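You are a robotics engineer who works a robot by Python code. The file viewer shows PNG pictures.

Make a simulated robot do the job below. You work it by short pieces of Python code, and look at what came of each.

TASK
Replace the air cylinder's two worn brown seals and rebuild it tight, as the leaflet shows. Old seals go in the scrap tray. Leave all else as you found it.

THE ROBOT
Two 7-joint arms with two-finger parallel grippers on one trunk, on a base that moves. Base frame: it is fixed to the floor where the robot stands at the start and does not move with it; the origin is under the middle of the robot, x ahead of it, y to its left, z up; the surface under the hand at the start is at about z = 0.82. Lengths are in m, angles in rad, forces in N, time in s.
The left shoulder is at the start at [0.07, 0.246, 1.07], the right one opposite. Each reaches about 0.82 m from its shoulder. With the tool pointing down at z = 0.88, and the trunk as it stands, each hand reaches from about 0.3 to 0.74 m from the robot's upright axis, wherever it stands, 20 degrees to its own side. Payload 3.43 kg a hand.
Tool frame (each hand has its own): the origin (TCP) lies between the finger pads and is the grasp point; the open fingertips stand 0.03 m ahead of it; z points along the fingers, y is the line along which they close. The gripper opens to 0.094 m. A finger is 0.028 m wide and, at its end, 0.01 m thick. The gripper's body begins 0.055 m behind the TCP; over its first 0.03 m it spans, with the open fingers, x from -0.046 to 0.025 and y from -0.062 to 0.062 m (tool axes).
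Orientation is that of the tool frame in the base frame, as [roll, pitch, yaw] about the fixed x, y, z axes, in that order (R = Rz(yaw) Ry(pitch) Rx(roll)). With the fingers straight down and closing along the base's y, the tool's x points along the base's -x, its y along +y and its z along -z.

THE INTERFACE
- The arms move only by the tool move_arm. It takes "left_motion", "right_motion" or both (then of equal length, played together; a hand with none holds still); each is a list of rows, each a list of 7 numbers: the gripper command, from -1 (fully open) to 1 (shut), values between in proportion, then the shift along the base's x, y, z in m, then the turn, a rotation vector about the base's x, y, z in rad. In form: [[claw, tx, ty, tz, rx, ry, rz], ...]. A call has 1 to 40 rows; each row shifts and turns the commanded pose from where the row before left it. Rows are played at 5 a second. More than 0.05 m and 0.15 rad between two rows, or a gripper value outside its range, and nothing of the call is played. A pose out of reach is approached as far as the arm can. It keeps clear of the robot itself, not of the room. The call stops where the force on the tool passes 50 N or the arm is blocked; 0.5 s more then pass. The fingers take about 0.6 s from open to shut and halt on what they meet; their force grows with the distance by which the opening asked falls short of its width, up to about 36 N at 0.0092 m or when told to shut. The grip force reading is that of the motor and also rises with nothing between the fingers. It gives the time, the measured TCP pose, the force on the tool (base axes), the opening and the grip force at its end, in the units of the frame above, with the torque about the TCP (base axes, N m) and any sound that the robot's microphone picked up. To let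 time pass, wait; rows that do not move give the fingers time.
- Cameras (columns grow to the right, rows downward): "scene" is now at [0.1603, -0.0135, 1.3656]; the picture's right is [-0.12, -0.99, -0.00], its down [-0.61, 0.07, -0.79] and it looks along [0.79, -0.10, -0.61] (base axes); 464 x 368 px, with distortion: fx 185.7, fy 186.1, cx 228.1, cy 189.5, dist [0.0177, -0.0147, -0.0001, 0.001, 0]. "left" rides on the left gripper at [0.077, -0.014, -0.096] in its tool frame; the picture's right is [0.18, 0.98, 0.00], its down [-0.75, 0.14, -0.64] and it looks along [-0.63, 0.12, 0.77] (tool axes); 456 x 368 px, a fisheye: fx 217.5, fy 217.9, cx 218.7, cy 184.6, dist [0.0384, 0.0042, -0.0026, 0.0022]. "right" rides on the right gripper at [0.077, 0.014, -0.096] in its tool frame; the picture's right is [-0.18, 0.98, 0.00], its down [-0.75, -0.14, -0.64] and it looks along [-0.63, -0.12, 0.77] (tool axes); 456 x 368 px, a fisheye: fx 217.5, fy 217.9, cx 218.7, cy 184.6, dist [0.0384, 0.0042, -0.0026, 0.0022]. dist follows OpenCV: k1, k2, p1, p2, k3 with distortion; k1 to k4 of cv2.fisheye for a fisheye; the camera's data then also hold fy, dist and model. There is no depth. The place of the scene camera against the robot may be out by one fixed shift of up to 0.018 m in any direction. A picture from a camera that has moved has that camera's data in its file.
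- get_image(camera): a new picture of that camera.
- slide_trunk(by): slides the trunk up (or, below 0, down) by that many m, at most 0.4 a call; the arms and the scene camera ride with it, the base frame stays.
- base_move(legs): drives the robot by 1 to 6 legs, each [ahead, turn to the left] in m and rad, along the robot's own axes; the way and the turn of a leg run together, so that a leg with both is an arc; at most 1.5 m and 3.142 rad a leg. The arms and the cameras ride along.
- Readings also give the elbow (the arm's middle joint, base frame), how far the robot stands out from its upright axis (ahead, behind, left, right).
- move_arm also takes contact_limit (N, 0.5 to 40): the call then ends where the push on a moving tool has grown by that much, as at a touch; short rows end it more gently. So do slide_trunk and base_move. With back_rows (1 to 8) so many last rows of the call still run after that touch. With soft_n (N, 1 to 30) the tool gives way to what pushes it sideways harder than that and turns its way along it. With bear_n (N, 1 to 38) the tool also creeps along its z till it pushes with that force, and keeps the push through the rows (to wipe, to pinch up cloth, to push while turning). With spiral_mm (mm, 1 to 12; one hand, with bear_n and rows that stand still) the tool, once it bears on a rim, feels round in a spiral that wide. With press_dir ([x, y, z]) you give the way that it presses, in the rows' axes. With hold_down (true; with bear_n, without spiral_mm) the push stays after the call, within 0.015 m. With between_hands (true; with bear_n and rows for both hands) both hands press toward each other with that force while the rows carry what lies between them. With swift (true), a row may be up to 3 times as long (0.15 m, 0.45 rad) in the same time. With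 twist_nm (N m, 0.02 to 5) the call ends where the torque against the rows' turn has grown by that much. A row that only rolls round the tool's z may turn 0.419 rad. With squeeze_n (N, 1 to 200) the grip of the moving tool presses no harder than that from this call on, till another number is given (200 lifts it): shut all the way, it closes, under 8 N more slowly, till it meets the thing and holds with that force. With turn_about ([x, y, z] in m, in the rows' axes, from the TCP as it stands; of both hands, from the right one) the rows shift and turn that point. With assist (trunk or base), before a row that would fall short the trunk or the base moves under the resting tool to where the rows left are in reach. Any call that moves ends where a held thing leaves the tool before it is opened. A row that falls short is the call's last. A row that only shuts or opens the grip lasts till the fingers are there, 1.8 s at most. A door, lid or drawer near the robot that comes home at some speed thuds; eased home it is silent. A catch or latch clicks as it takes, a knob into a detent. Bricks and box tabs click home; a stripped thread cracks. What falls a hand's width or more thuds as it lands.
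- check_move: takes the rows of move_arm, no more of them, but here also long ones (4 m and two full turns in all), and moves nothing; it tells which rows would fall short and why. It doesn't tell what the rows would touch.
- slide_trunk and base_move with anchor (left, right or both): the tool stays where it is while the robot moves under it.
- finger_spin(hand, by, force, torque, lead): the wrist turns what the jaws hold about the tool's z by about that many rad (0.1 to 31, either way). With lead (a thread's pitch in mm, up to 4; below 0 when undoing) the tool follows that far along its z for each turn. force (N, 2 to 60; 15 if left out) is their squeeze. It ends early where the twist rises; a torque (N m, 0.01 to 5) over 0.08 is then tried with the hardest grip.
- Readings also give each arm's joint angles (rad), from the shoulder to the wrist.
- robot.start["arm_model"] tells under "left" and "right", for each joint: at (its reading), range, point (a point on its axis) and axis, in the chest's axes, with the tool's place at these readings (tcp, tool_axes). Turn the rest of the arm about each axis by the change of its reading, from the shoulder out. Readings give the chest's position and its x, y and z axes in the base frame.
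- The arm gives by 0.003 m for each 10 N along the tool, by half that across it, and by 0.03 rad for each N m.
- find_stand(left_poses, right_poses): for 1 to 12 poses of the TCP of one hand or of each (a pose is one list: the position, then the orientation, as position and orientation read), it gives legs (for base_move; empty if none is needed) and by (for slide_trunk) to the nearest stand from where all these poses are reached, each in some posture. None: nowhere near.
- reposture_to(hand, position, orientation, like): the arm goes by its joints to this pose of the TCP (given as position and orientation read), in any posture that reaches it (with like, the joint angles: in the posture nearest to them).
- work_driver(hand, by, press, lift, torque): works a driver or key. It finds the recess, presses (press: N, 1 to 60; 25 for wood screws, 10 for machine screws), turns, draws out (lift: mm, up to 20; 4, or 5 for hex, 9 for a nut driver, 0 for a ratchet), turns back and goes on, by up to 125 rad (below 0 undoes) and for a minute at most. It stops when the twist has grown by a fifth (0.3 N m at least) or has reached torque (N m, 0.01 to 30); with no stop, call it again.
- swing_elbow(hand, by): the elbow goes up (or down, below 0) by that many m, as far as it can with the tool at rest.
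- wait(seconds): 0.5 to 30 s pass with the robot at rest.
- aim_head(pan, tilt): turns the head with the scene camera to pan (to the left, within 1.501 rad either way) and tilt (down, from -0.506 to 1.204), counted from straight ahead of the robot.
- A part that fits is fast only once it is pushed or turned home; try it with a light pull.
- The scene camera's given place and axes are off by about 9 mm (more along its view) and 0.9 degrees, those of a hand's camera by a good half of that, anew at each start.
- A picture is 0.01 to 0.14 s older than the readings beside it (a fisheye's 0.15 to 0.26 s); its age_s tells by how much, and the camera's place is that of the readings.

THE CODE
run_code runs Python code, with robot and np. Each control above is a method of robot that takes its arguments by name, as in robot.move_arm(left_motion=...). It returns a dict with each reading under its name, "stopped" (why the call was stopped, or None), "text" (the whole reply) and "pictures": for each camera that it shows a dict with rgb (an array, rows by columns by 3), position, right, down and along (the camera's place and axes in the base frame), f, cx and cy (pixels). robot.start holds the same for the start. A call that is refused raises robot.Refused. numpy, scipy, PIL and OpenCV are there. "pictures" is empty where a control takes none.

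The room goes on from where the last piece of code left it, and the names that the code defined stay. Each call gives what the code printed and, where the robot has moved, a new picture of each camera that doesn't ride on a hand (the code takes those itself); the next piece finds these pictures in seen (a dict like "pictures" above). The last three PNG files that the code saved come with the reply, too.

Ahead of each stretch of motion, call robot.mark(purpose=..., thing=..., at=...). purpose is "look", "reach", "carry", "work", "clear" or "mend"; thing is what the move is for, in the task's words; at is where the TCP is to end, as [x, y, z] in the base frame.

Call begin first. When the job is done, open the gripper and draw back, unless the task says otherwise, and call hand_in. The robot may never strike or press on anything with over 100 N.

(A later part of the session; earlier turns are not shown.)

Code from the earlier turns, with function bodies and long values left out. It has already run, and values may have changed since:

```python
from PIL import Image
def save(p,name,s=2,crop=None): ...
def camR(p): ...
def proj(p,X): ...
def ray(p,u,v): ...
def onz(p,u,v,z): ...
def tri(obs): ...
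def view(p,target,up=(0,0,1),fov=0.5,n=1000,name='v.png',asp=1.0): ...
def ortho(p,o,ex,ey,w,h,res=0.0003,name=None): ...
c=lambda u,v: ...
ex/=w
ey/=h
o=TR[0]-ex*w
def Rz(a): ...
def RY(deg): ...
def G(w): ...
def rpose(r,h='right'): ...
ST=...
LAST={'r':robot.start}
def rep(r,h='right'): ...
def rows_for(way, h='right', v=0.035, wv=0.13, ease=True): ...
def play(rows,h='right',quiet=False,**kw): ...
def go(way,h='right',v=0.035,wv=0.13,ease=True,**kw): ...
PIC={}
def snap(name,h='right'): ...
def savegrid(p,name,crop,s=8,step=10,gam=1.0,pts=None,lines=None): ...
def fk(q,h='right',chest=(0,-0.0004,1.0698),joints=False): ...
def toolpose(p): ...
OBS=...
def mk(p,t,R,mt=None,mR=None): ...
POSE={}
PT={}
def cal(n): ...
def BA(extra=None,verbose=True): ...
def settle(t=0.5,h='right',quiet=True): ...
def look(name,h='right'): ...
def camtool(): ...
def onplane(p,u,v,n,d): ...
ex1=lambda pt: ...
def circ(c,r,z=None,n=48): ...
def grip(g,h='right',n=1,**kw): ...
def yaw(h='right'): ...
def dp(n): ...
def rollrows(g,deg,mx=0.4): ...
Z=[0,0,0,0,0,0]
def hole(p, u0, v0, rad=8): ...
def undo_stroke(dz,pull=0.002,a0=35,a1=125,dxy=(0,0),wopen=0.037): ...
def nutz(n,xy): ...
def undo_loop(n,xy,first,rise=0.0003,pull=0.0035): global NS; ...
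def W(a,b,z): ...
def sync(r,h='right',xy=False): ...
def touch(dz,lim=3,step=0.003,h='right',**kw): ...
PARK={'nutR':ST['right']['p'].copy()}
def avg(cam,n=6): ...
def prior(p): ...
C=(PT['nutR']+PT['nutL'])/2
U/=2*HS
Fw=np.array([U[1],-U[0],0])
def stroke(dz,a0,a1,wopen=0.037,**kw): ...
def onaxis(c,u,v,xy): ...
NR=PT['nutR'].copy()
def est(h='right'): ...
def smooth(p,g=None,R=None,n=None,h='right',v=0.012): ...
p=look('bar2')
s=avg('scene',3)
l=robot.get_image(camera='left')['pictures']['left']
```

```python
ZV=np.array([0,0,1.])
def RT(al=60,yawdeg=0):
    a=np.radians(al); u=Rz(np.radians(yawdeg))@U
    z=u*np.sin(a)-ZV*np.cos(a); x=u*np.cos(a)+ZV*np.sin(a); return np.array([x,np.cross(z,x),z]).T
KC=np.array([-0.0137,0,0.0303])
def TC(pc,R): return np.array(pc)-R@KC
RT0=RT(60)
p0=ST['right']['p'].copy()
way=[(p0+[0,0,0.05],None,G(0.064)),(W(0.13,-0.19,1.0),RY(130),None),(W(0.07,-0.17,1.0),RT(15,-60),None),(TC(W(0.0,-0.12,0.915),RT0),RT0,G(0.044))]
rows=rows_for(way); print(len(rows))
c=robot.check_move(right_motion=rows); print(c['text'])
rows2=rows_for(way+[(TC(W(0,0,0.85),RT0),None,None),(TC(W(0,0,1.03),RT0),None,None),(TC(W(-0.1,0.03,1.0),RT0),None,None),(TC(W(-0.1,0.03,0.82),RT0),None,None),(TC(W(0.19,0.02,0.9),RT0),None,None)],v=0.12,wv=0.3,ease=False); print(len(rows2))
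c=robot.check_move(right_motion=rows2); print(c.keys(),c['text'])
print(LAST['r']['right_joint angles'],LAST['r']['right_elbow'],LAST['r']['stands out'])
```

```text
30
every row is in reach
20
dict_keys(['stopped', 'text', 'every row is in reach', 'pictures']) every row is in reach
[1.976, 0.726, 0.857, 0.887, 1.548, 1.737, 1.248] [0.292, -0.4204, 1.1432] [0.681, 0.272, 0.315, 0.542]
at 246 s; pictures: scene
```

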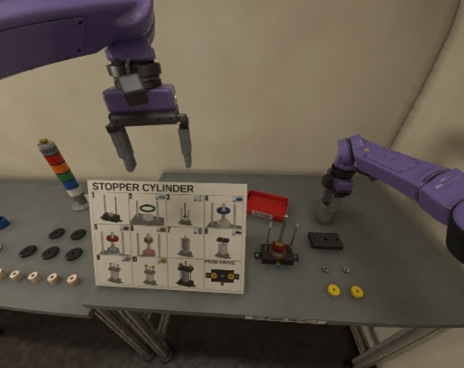

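```python
robot.mark(purpose='clear',thing='barrel',at=list(ST['right']['p']+[0,0,0.05]))
r=play([[1,0,0,-0.0006,0,0,0],[1]+Z,[G(0.064)]+Z],quiet=True)
robot.mark(purpose='reach',thing='bumper on the piston rod',at=list(TC(W(0,0,0.885),RT0)))
r=go(way)
print(r['right_joint angles'],r['right_elbow'])
p=look('t1'); dp('t1'); save(p,'a.png',2.5)
c1=cal('t1'); print(proj(c1,[W(0,0,0.87)]))
uv=proj(c1,[W(0,0,0.89)])[0].astype(int)
savegrid(p,'b.png',(uv[0]-60,max(uv[1]-70,0),uv[0]+60,uv[1]+60),10,gam=.7,pts=proj(c1,[PT[k] for k in ['nutR','nutL','rod','boltR']]))
```

```text
t 253.8 stop None p [ 0.468  -0.3519  0.9414] p-cmd mm [-1.1 -1.5 -0.6] rot err mrad [ 1. -1.  2.] F [0.6, -0.2, 0.4] T [-0.02, 0.03, 0.0] w 0.0448 gf 0.0
  > right joints allow a turn about the tool's z of: [4.887, -1.047]
[2.323, 1.55, 0.716, 1.716, 2.206, 1.44, -1.899] [0.1037, -0.5345, 1.0721]
t1 cam [-1.  -0.2  0.6] [-1.2 -1.3  2.2] read [-1.1 -1.4 -0.5] fk [-0.9 -0.3 -0.7]
[[217.81798273  93.44543332]]
at 254 s; pictures: scene, a.png, b.png
```

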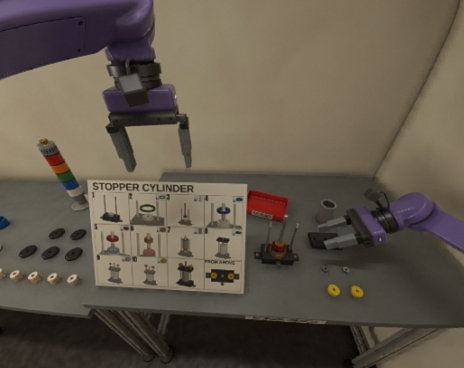

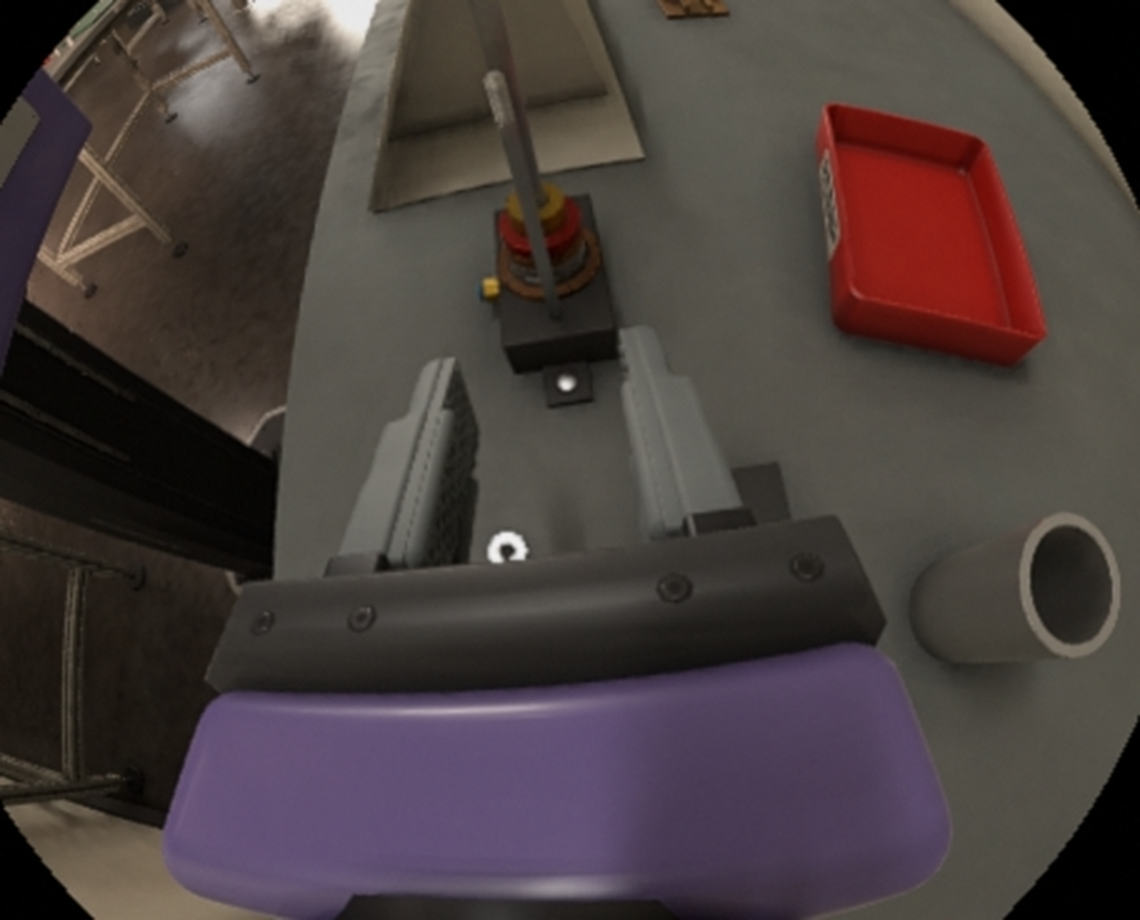

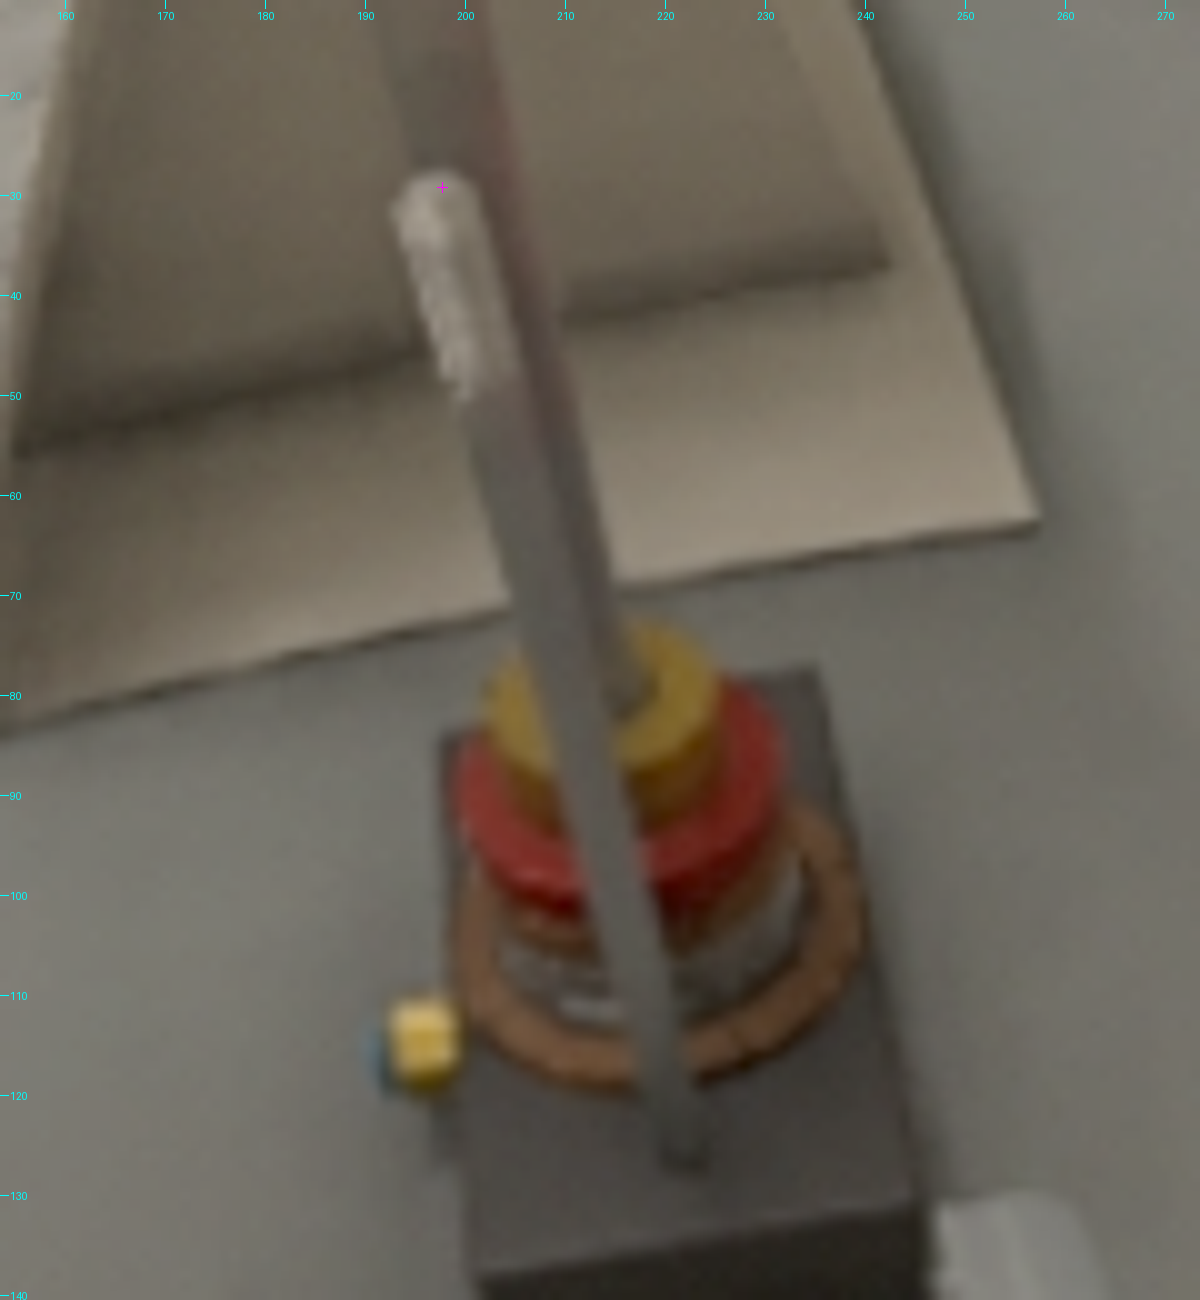

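```python
savegrid(PIC['t1'],'a.png',(140,60,270,175),9,gam=.7,pts=proj(c1,[PT[k] for k in ['lfF','lfB','boltR']]))
def ab(X): d=np.array(X)-np.array([C[0],C[1],0]); return np.round([d@Fw,d@U,d[2]],4)
for nm,uv in [('bump top',(213.7,80.2)),('red top',(215.5,88)),('oring',(219.3,104.3))]: print(nm,ab(onaxis(c1,*uv,C)))
print('tie foot',ab(onaxis(c1,221.7,125.5,NR)))
ls=[circ(C,0.014,0.892),circ(C,0.014,0.880),circ(C,0.0195,0.880),circ(C,0.0195,0.874),circ(C,0.0255,0.852)]
savegrid(PIC['t1'],'b.png',(188,65,248,130),18,gam=.7,lines=[proj(c1,l) for l in ls])
```

```text
bump top [-1.000e-03 -1.000e-04  8.927e-01]
red top [-1.100e-03 -1.000e-04  8.799e-01]
oring [-1.400e-03 -1.000e-04  8.499e-01]
tie foot [-0.0013 -0.0361  0.8524]
at 254 s; pictures: a.png, b.png
```

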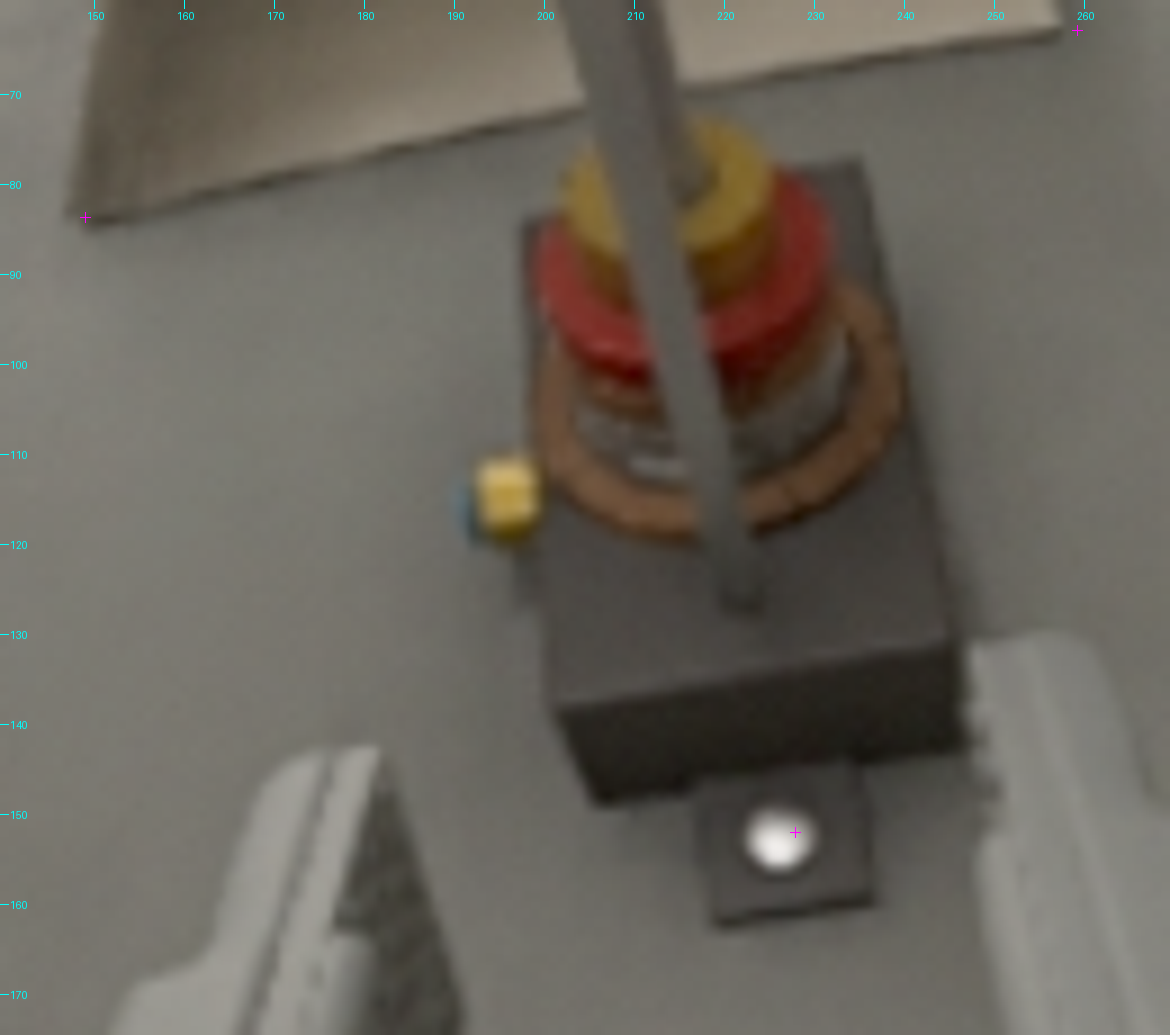

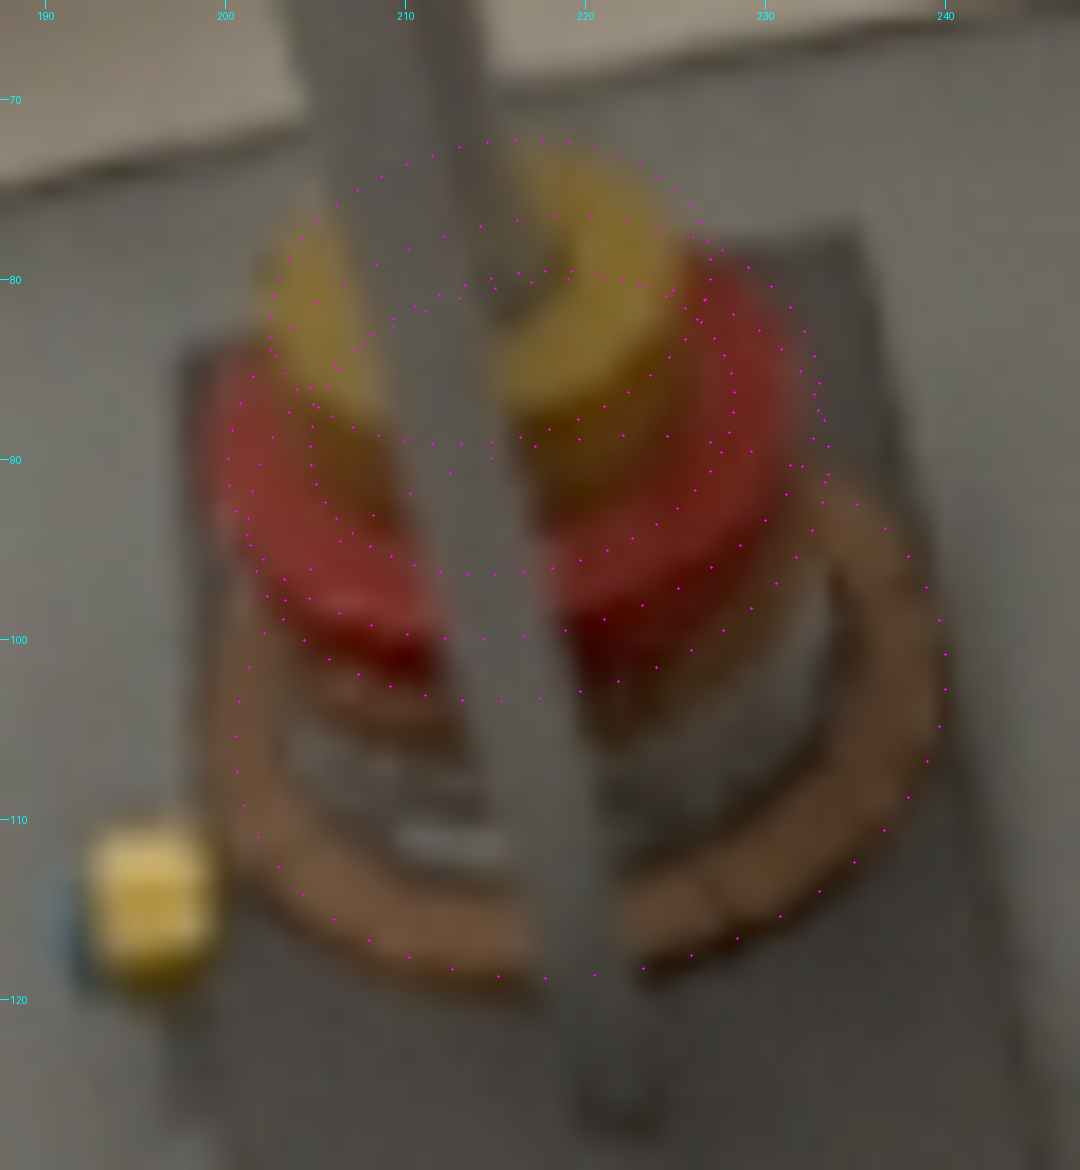

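```python
OBS['nutR']['t1']=(197.3,29.5); OBS['boltR']['t1']=(226.1,152.6); OBS['lfF']['t1']=(147.3,84); OBS['lfB']['t1']=(257.6,63.0)
OBS['nutL']['r6']=(216.4,145.7); OBS['cap2']['r6']=(247,114.5); OBS['cap3']['r6']=(209.8,160.8); OBS['cap1']['r6']=(118.3,108); OBS['lfF']['r6']=(311.3,55.7)
OBS['bsF']={'t1':(201,138),'r2b':(235.5,80),'r10':(232.3,57.3),'r4':(211.5,124)}
OBS['bsB']={'t1':(245.7,130.5),'r10':(190.3,62.7),'r5':(188.3,66.5)}
def ex2(pt):
    u=pt['nutL']-pt['nutR']; u[2]=0; u/=np.linalg.norm(u); f=np.array([u[1],-u[0],0]); c=(pt['nutL']+pt['nutR'])/2
    return ex1(pt)+[(pt['boltR']-c)@f/0.0003,((pt['bsF']+pt['bsB'])/2-c)@f/0.0004,(pt['bsF'][2]-pt['bsB'][2])/0.0005,(pt['lfF'][2]-0.821)/0.0015,(pt['cap1'][2]-0.958)/0.001]
BA(ex2)
C=(PT['nutR']+PT['nutL'])/2; U=PT['nutL']-PT['nutR']; U[2]=0; HS=np.linalg.norm(U)/2; U/=2*HS; Fw=np.array([U[1],-U[0],0]); PSI=np.degrees(np.arctan2(U[1],U[0])); print(C,U,HS,PSI)
c1=cal('t1'); NR=PT['nutR']; NL=PT['nutL']
for k in PT: print(k,ab(PT[k]))
for nm,uv in [('bump top',(213.5,80.0)),('red top',(215.3,88)),('oring',(219.3,104.3))]: print(nm,ab(onaxis(c1,*uv,C)))
ls=[circ(C,0.013,0.893),circ(C,0.013,0.881),circ(C,0.0195,0.881),circ(C,0.0195,0.875),circ(C,0.019,0.868),circ(C,0.0255,0.851)]
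savegrid(PIC['t1'],'b.png',(188,65,248,130),18,gam=.7,lines=[proj(c1,l) for l in ls])
```

```text
nutR [ 0.4886 -0.2487  0.9802] {'r0': [0.1, -0.1], 'r2b': [-0.1, -0.4], 'r3': [0.0, 0.3], 't1': [-0.2, -0.0]}
nutL [ 0.502  -0.1782  0.9804] {'r0': [0.1, 0.2], 'r2b': [-0.2, -0.0], 'r5': [-0.1, -0.1], 'r6': [0.2, -0.2]}
rod [ 0.4953 -0.2136  1.0069] {'r0': [-0.2, 0.3], 'r2b': [0.2, -0.2], 'r5': [0.0, 0.2]}
boltR [ 0.4841 -0.2725  0.8288] {'r0': [0.3, 0.3], 'r2b': [0.1, -0.1], 'r3': [0.0, -0.1], 'r5': [0.1, -0.3], 'r4': [0.3, -0.1], 't1': [0.4, -0.3]}
lfF [ 0.3955 -0.0856  0.8219] {'r0': [-0.2, -0.2], 'r2b': [-0.4, -0.0], 'r3': [0.1, -0.3], 'r5': [-0.2, 0.2], 'r4': [-0.1, 0.1], 't1': [0.3, -0.0], 'r6': [0.3, -0.2]}
lfB [ 0.5837 -0.1237  0.8216] {'r0': [-0.4, -0.4], 'r2b': [0.0, 0.3], 'r5': [-0.1, 0.1], 't1': [0.1, 0.1]}
cap1 [ 0.5135 -0.265   0.9573] {'r0': [0.5, 0.0], 'r2b': [-0.2, 0.2], 'r3': [0.0, -0.4], 'r5': [0.3, -0.2], 'r4': [0.1, -0.0], 'r6': [-0.4, 0.4]}
cap3 [ 0.531  -0.172   0.9573] {'r0': [-0.2, 0.4], 'r2b': [0.1, -0.0], 'r5': [-0.1, 0.3], 'r6': [0.1, -0.3]}
cap2 [ 0.4768 -0.1624  0.9572] {'r3': [-0.0, 0.2], 'r0': [-0.2, -0.4], 'r6': [0.0, 0.1]}
bsF [ 0.4604 -0.2539  0.8493] {'t1': [0.0, -0.3], 'r2b': [0.7, 0.5], 'r10': [0.2, -0.8], 'r4': [-1.3, -0.1]}
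bsB [ 0.5127 -0.2649  0.8495] {'t1': [-0.1, 0.6], 'r10': [-0.1, 1.1], 'r5': [-0.0, -0.2]}
tipA -1 0.0503 [ 0.  -0.2]; tipA 1 0.0503 [-0.1  0.7]; tipA -1 0.094 [ 0.  -0.4]; tipA 1 0.094 [ 0.2 -0.2]; tipB -1 0.0503 [0.2 0.4]; tipB -1 0.094 [-0.3 -0.1]; tipB 1 0.094 [-0.3 -0.9]; s1 -1 0 [-0.2  0.1]; s1 1 0 [-0.1 -0.1]; s2 -1 0 [0.1 0.1]; s2 1 0 [ 0.  -0.1]; c1 -1 0 [-0.1  0.3]; c1 1 0 [-0.1 -0.2]; tipA -1 0.0427 [-0.2 -0.5]; tipA 1 0.0427 [0.2 1. ]; tipB -1 0.0427 [0.2 0.6]; 
 {'tipA': [0.0137, 0.0007, 0.0303], 'tipB': [-0.0136, 0.0008, 0.0302], 's1': [0.0243, 0.0394, -0.0632], 's2': [0.0243, 0.0216, -0.0631], 'c1': [0.0236, 0.0467, -0.0732]}
mount [ 4.7  1.1 -9.2 -0.2  2.9 -7.2] sd [0.6 0.3 1.  1.3 1.6 2. ] cost 38.6916518780268
{'nutR': [0.4, 0.5, 0.8], 'nutL': [0.5, 0.5, 0.8], 'rod': [0.6, 1.1, 2.1]}
{'r0': [0.2, -0.2, -0.1, -0.7, -0.1, 0.1], 'r10': [-0.0, 0.1, 0.1, 0.1, 0.0, 0.2], 'r2b': [-0.2, 0.1, -0.2, 0.5, -0.0, -0.1], 'r3': [-0.3, 0.1, 0.1, -0.0, 0.6, 0.1], 'r4': [0.4, -0.3, -0.1, -0.3, -0.4, -0.2], 'r5': [-0.0, 0.3, 0.3, 0.1, 0.1, -0.6], 'r6': [-0.4, -0.1, 0.2, -0.2, 0.4, 0.5], 't1': [0.4, 0.0, -0.0, -0.2, -0.5, -0.6]}
[ 0.49530923 -0.21347304  0.98032391] [0.18728261 0.98230608 0.        ] 0.03591146370831026 79.20575746614362
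nutR [-0.     -0.0359  0.9802]
nutL [0.     0.0359 0.9804]
rod [ 0.0000e+00 -2.0000e-04  1.0069e+00]
boltR [ 0.     -0.0601  0.8288]
lfF [-0.122   0.1069  0.8219]
lfB [0.07   0.1048 0.8216]
cap1 [ 0.0275 -0.0472  0.9573]
cap3 [0.0273 0.0474 0.9573]
cap2 [-0.0278  0.0466  0.9572]
bsF [-0.0267 -0.0463  0.8493]
bsB [ 0.0267 -0.0473  0.8495]
bump top [-1.000e-04 -0.000e+00  8.932e-01]
red top [-2.000e-04 -0.000e+00  8.801e-01]
oring [-1.0e-04 -0.0e+00  8.5e-01]
at 254 s; pictures: b.png
```

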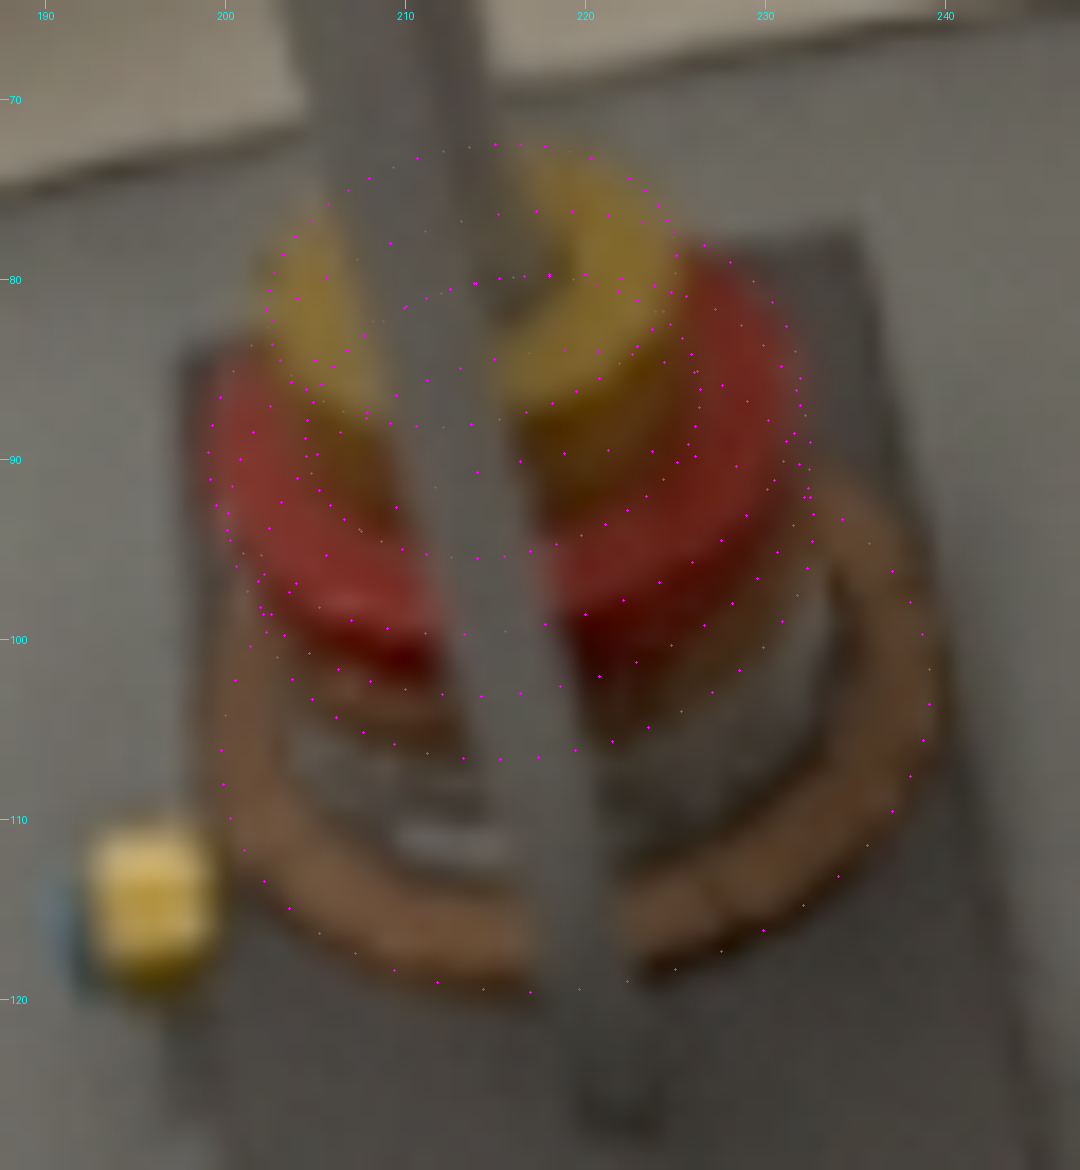

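```python
RT0=RT(60)
def corner(n):
    t,R=POSE[n] if n in POSE else prior(PIC[n]); return ab(t+R@KC)
def stackpic(n,name,ls=None,crop=(165,115,275,215),s=10):
    c=cal(n); savegrid(PIC[n],name,crop,s,gam=.7,lines=[proj(c,l) for l in (ls or [])]); print(n,'corner',corner(n),'cmd',ab(ST['right']['p']+ST['right']['R']@KC))
r=go([(TC(W(0,-0.05,0.905),RT0),RT0,G(0.038)),(TC(W(0,-0.012,0.892),RT0),None,None)],v=0.025,quiet=True)
r=play(smooth(TC(W(0,0.0015,0.884),RT0),n=6),contact_limit=4)
p=look('t2'); dp('t2'); stackpic('t2','a.png',[circ(C,0.013,0.893),circ(C,0.0195,0.881),circ(C,0.0255,0.851)]); save(p,'b.png',2)
s=avg('scene',2); savegrid(s,'c.png',(250,190,350,275),11,gam=.7)
```

```text
t 258.0 stop None p [ 0.4902 -0.2306  0.9109] p-cmd mm [-1.8  0.4 -0.1] rot err mrad [-2.  3. -0.] F [-0.7, 0.0, -0.2] T [-0.01, -0.01, 0.02] w 0.038 gf 0.0
  > right joints allow a turn about the tool's z of: [4.887, -1.222]
t2 cam [-1.  -0.  -0.5] [-2.1  3.   1.3] read [-1.9  0.4 -0.1] fk [-1.9 -0.2 -1.1]
t2 corner [-0.0015  0.0014  0.8835] cmd [-0.      0.0015  0.884 ]
0.7996568122188905
at 259 s; pictures: scene, a.png, b.png, c.png
```

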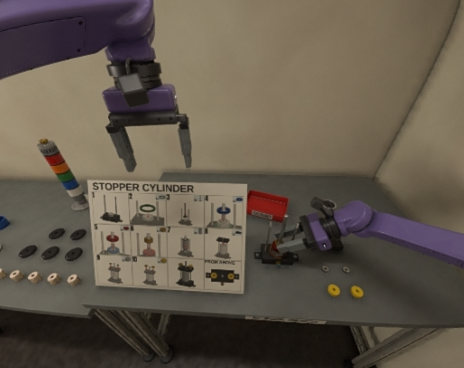

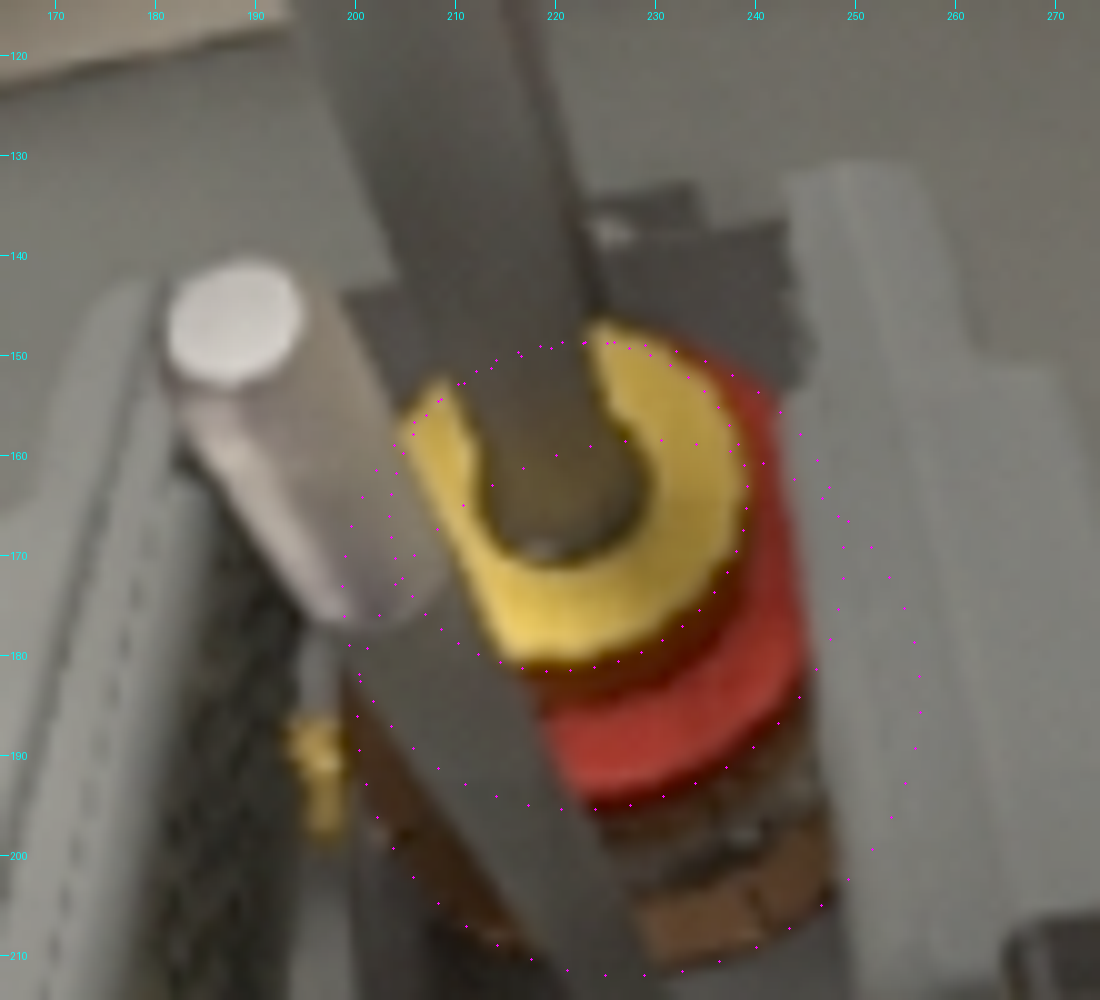

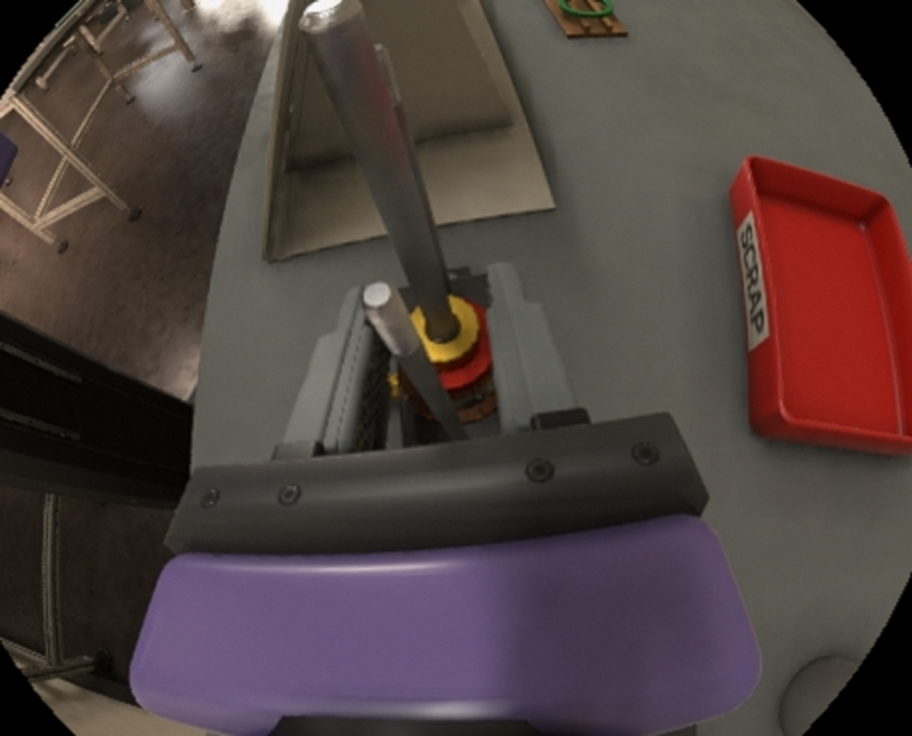

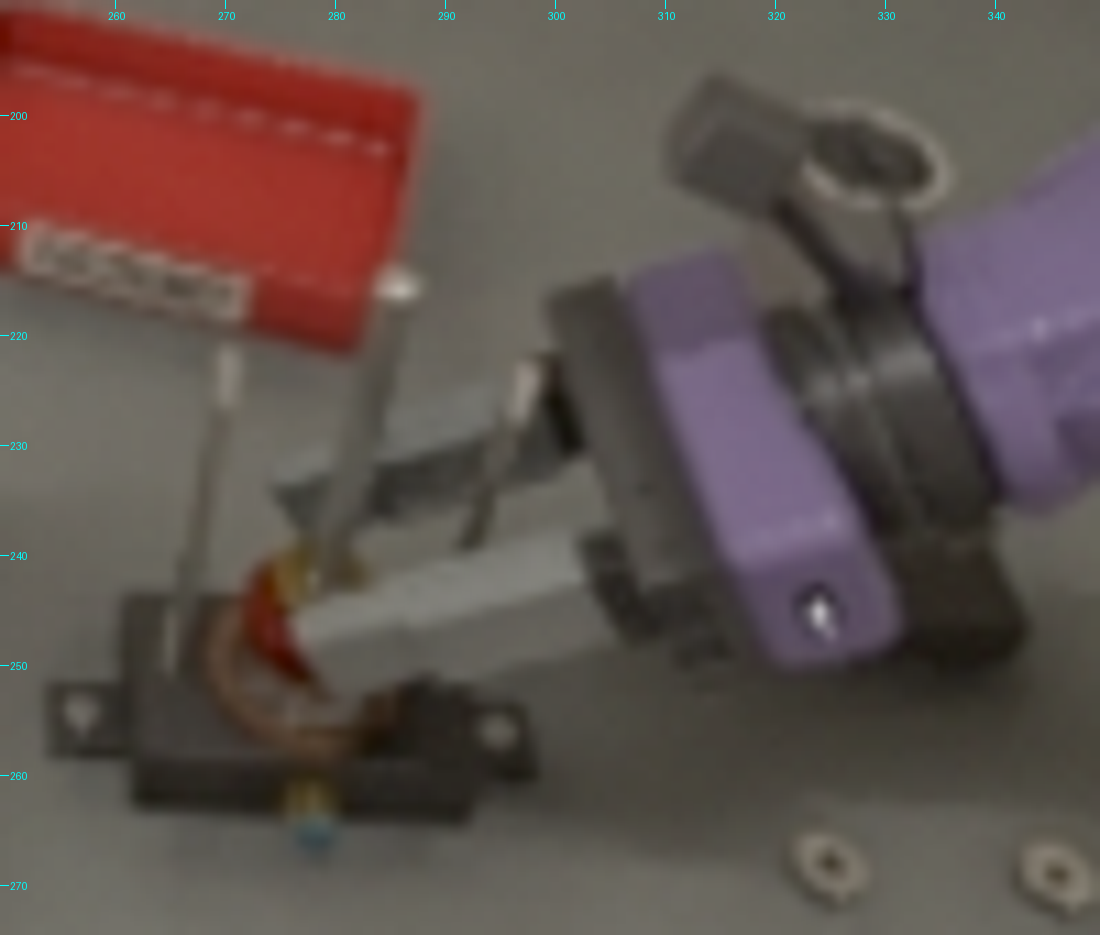

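```python
def nudge(da=0,db=0,dz=0,g=None,n=1,still=1,**kw):
    d=da*Fw+db*U+dz*ZV; g=ST['right']['g'] if g is None else g
    return play([[g,*map(float,d/n),0,0,0]]*n+[[g]+Z]*still,**kw)
r=nudge(da=0.0012,quiet=True)
r=grip(1,n=2,squeeze_n=14)
p=look('t3'); dp('t3'); stackpic('t3','a.png',[circ(C,0.013,0.893)])
robot.mark(purpose='carry',thing='bumper',at=list(TC(W(-0.10,0.04,0.823),RT0)))
r=touch(0.04,5,step=0.004)
p=look('t4'); dp('t4'); stackpic('t4','b.png',[circ(C,0.013,0.933),circ(C,0.0195,0.881)],crop=(165,115,285,235))
```

```text
t 260.4 stop None p [ 0.4921 -0.2314  0.9102] p-cmd mm [-1.  -0.1 -0.8] rot err mrad [ 0.  3. -4.] F [-0.4, -0.7, -0.6] T [-0.02, 0.02, 0.02] w 0.0252 gf 11.7
  > right joints allow a turn about the tool's z of: [4.887, -1.222]
t3 cam [-2.  -1.2 -1.4] [-1.7  2.1  0.3] read [-1.  -0.  -0.8] fk [-1.1 -0.4 -1. ]
t3 corner [1.000e-04 9.000e-04 8.829e-01] cmd [0.0012 0.0015 0.884 ]
t 263.6 stop None p [ 0.4908 -0.2314  0.9514] p-cmd mm [-2.3 -0.1  0.4] rot err mrad [ 0.  3. -4.] F [-0.3, 0.4, -2.7] T [-0.05, -0.03, 0.01] w 0.0252 gf 11.0
  > right joints allow a turn about the tool's z of: [4.887, -1.396]
t4 cam [-1.6 -1.5  1.4] [-1.9  3.3  1.6] read [-2.2 -0.1  0.6] fk [-1.8  0.4  0.6]
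t4 corner [-5.000e-04  9.000e-04  9.249e-01] cmd [0.0012 0.0015 0.924 ]
at 264 s; pictures: scene, a.png, b.png
```

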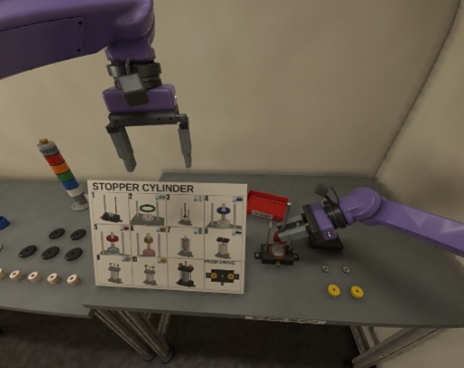

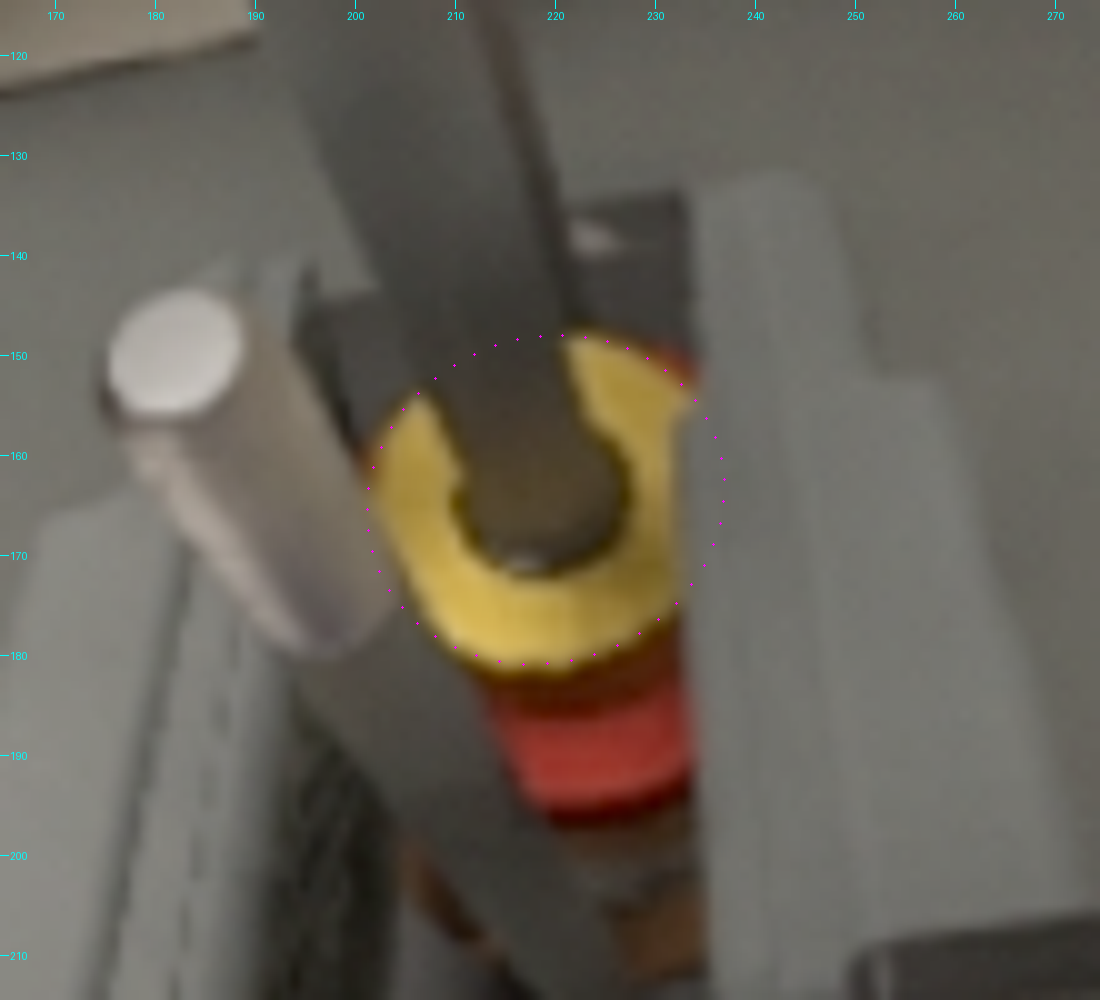

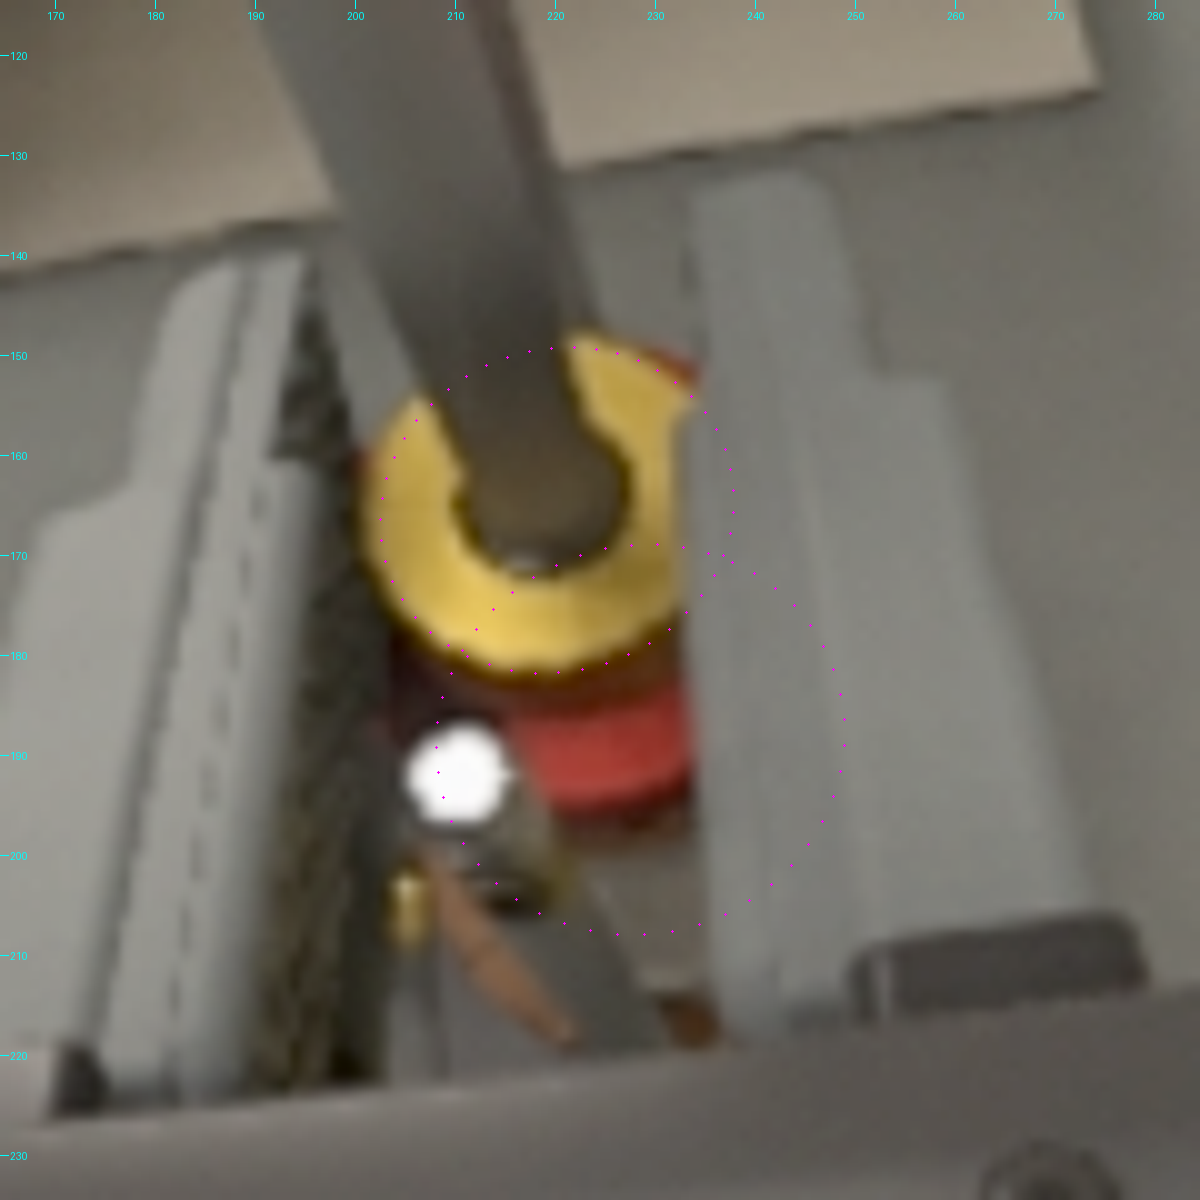

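```python
s=avg('scene',4); savegrid(s,'a.png',(255,200,315,270),15,gam=.7)
robot.get_image(camera='left'); l=avg('left',4); savegrid(l,'b.png',(40,25,115,90),15,gam=.7)
Lp=avg('left',4)
im=ortho(Lp,o-0.01*ex-0.01*ey,ex,ey,0.457,0.326,0.00015)
Image.fromarray((255*(im/255.)**0.7).astype('uint8')[200:1500,780:3000]).save('c.png')
```

```text
0.7991765835832084
3.000574068777015
1.089223000889906
at 264 s; pictures: a.png, b.png
```

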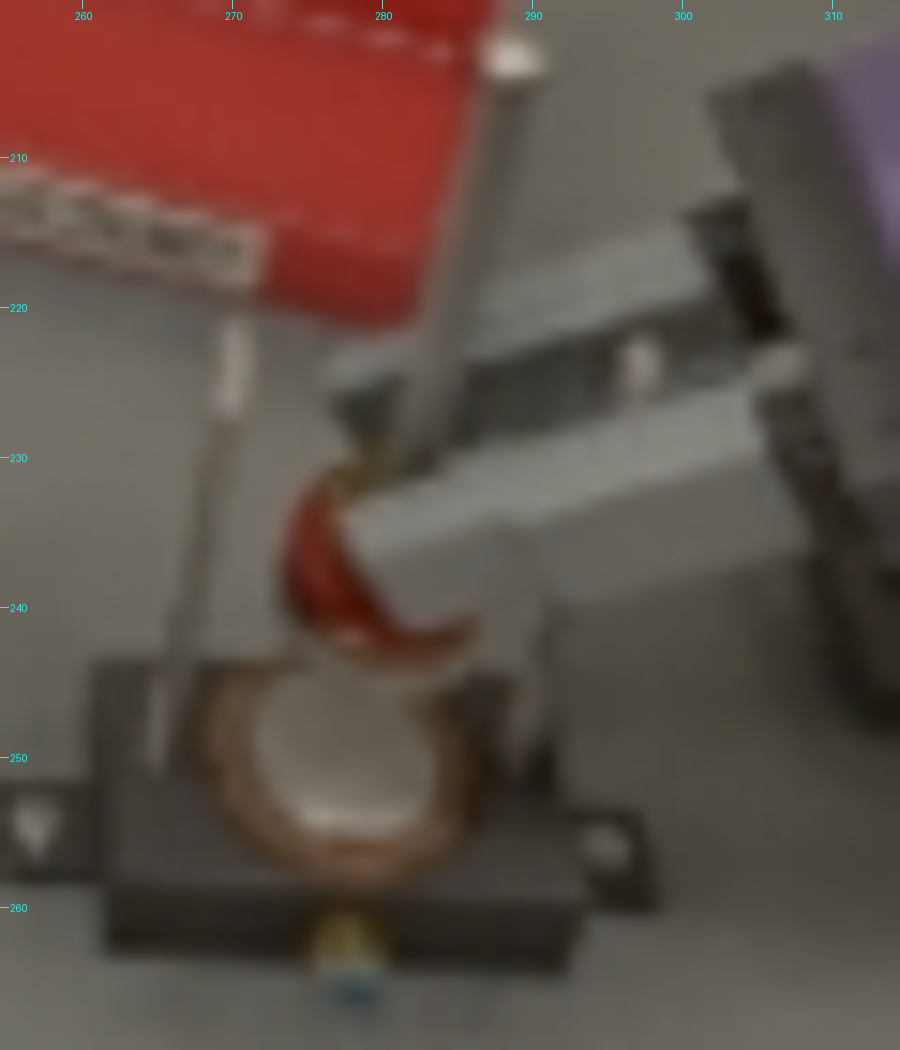

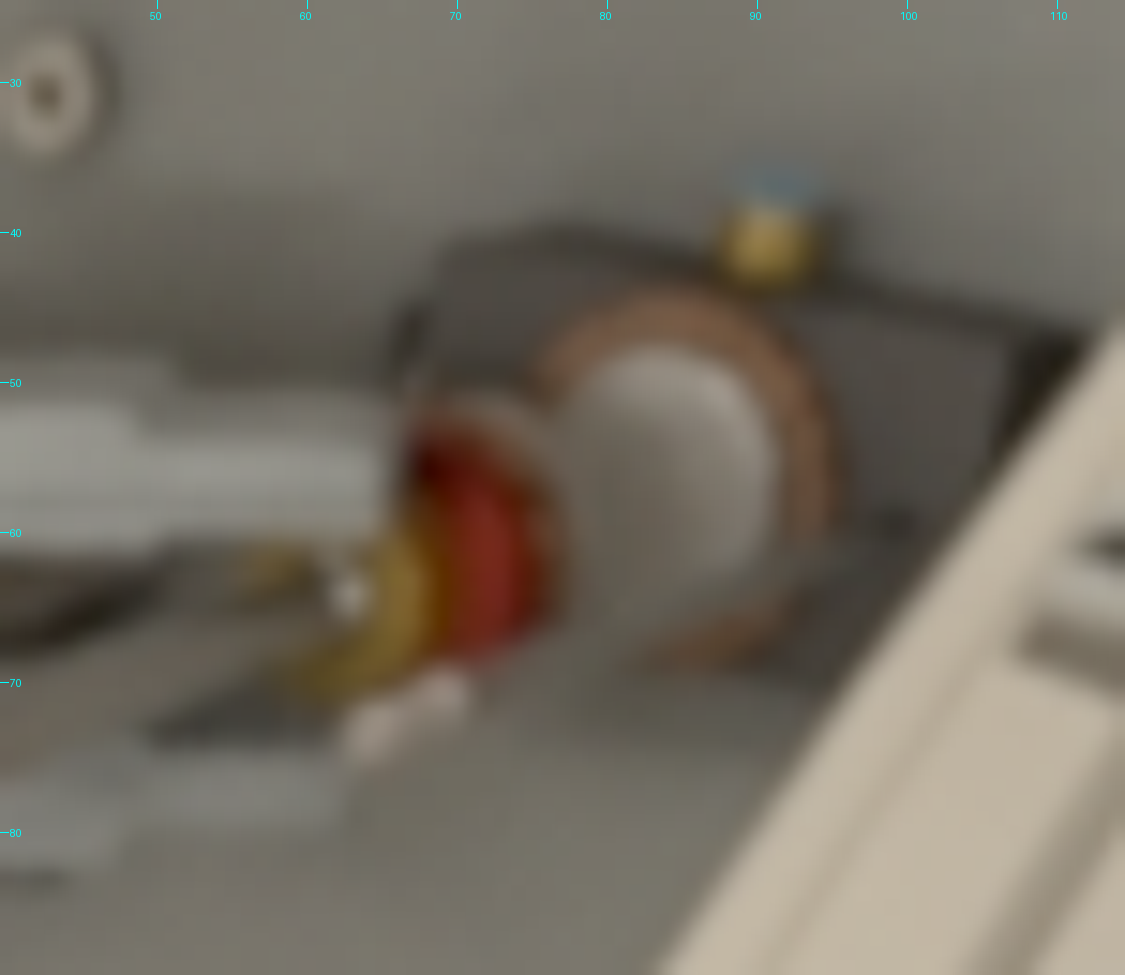

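```python
ST['right']['p']=ST['right']['p']+np.array([-0.0015,0,0])
PIS=(-0.12,0.04)
robot.mark(purpose='carry',thing='piston with its rod',at=list(TC(W(PIS[0],PIS[1]+0.001,0.840),RT0)))
way=[(TC(W(0,0.001,0.975),RT0),None,1),(TC(W(-0.06,0.003,0.978),RT0),None,1),(TC(W(PIS[0],PIS[1]+0.001,0.93),RT0),None,1),(TC(W(PIS[0],PIS[1]+0.001,0.856),RT0),None,1)]
rows=rows_for(way,v=0.014); print(len(rows), robot.check_move(right_motion=rows)['text'])
r=play([[1]+Z]*2+rows,squeeze_n=32)
p=look('t5'); dp('t5'); stackpic('t5','a.png',[],crop=(165,115,285,235))
s=avg('scene',2); savegrid(s,'b.png',(220,210,370,320),7,gam=.7)
print(r['right_joint angles'],r['right_elbow'])
```

```text
22 every row is in reach
t 269.3 stop None p [ 0.3833 -0.171   0.8839] p-cmd mm [ 1.8 -1.2  0.9] rot err mrad [ 1.  4. -2.] F [1.2, 0.4, -2.2] T [-0.05, -0.01, 0.03] w 0.0249 gf 27.3
  > right joints allow a turn about the tool's z of: [4.363, -1.571]
t5 cam [ 0.5 -1.9 -0.4] [-4.4  2.4  1.4] read [ 1.9 -1.3  0.9] fk [ 0.7 -1.1 -0. ]
t5 corner [-0.1186  0.0398  0.8562] cmd [-0.12   0.041  0.856]
0.8000921414292853
[2.29, 1.573, 0.538, 2.313, 2.15, 0.747, -1.417] [0.0984, -0.5366, 1.0629]
at 270 s; pictures: scene, a.png, b.png
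```

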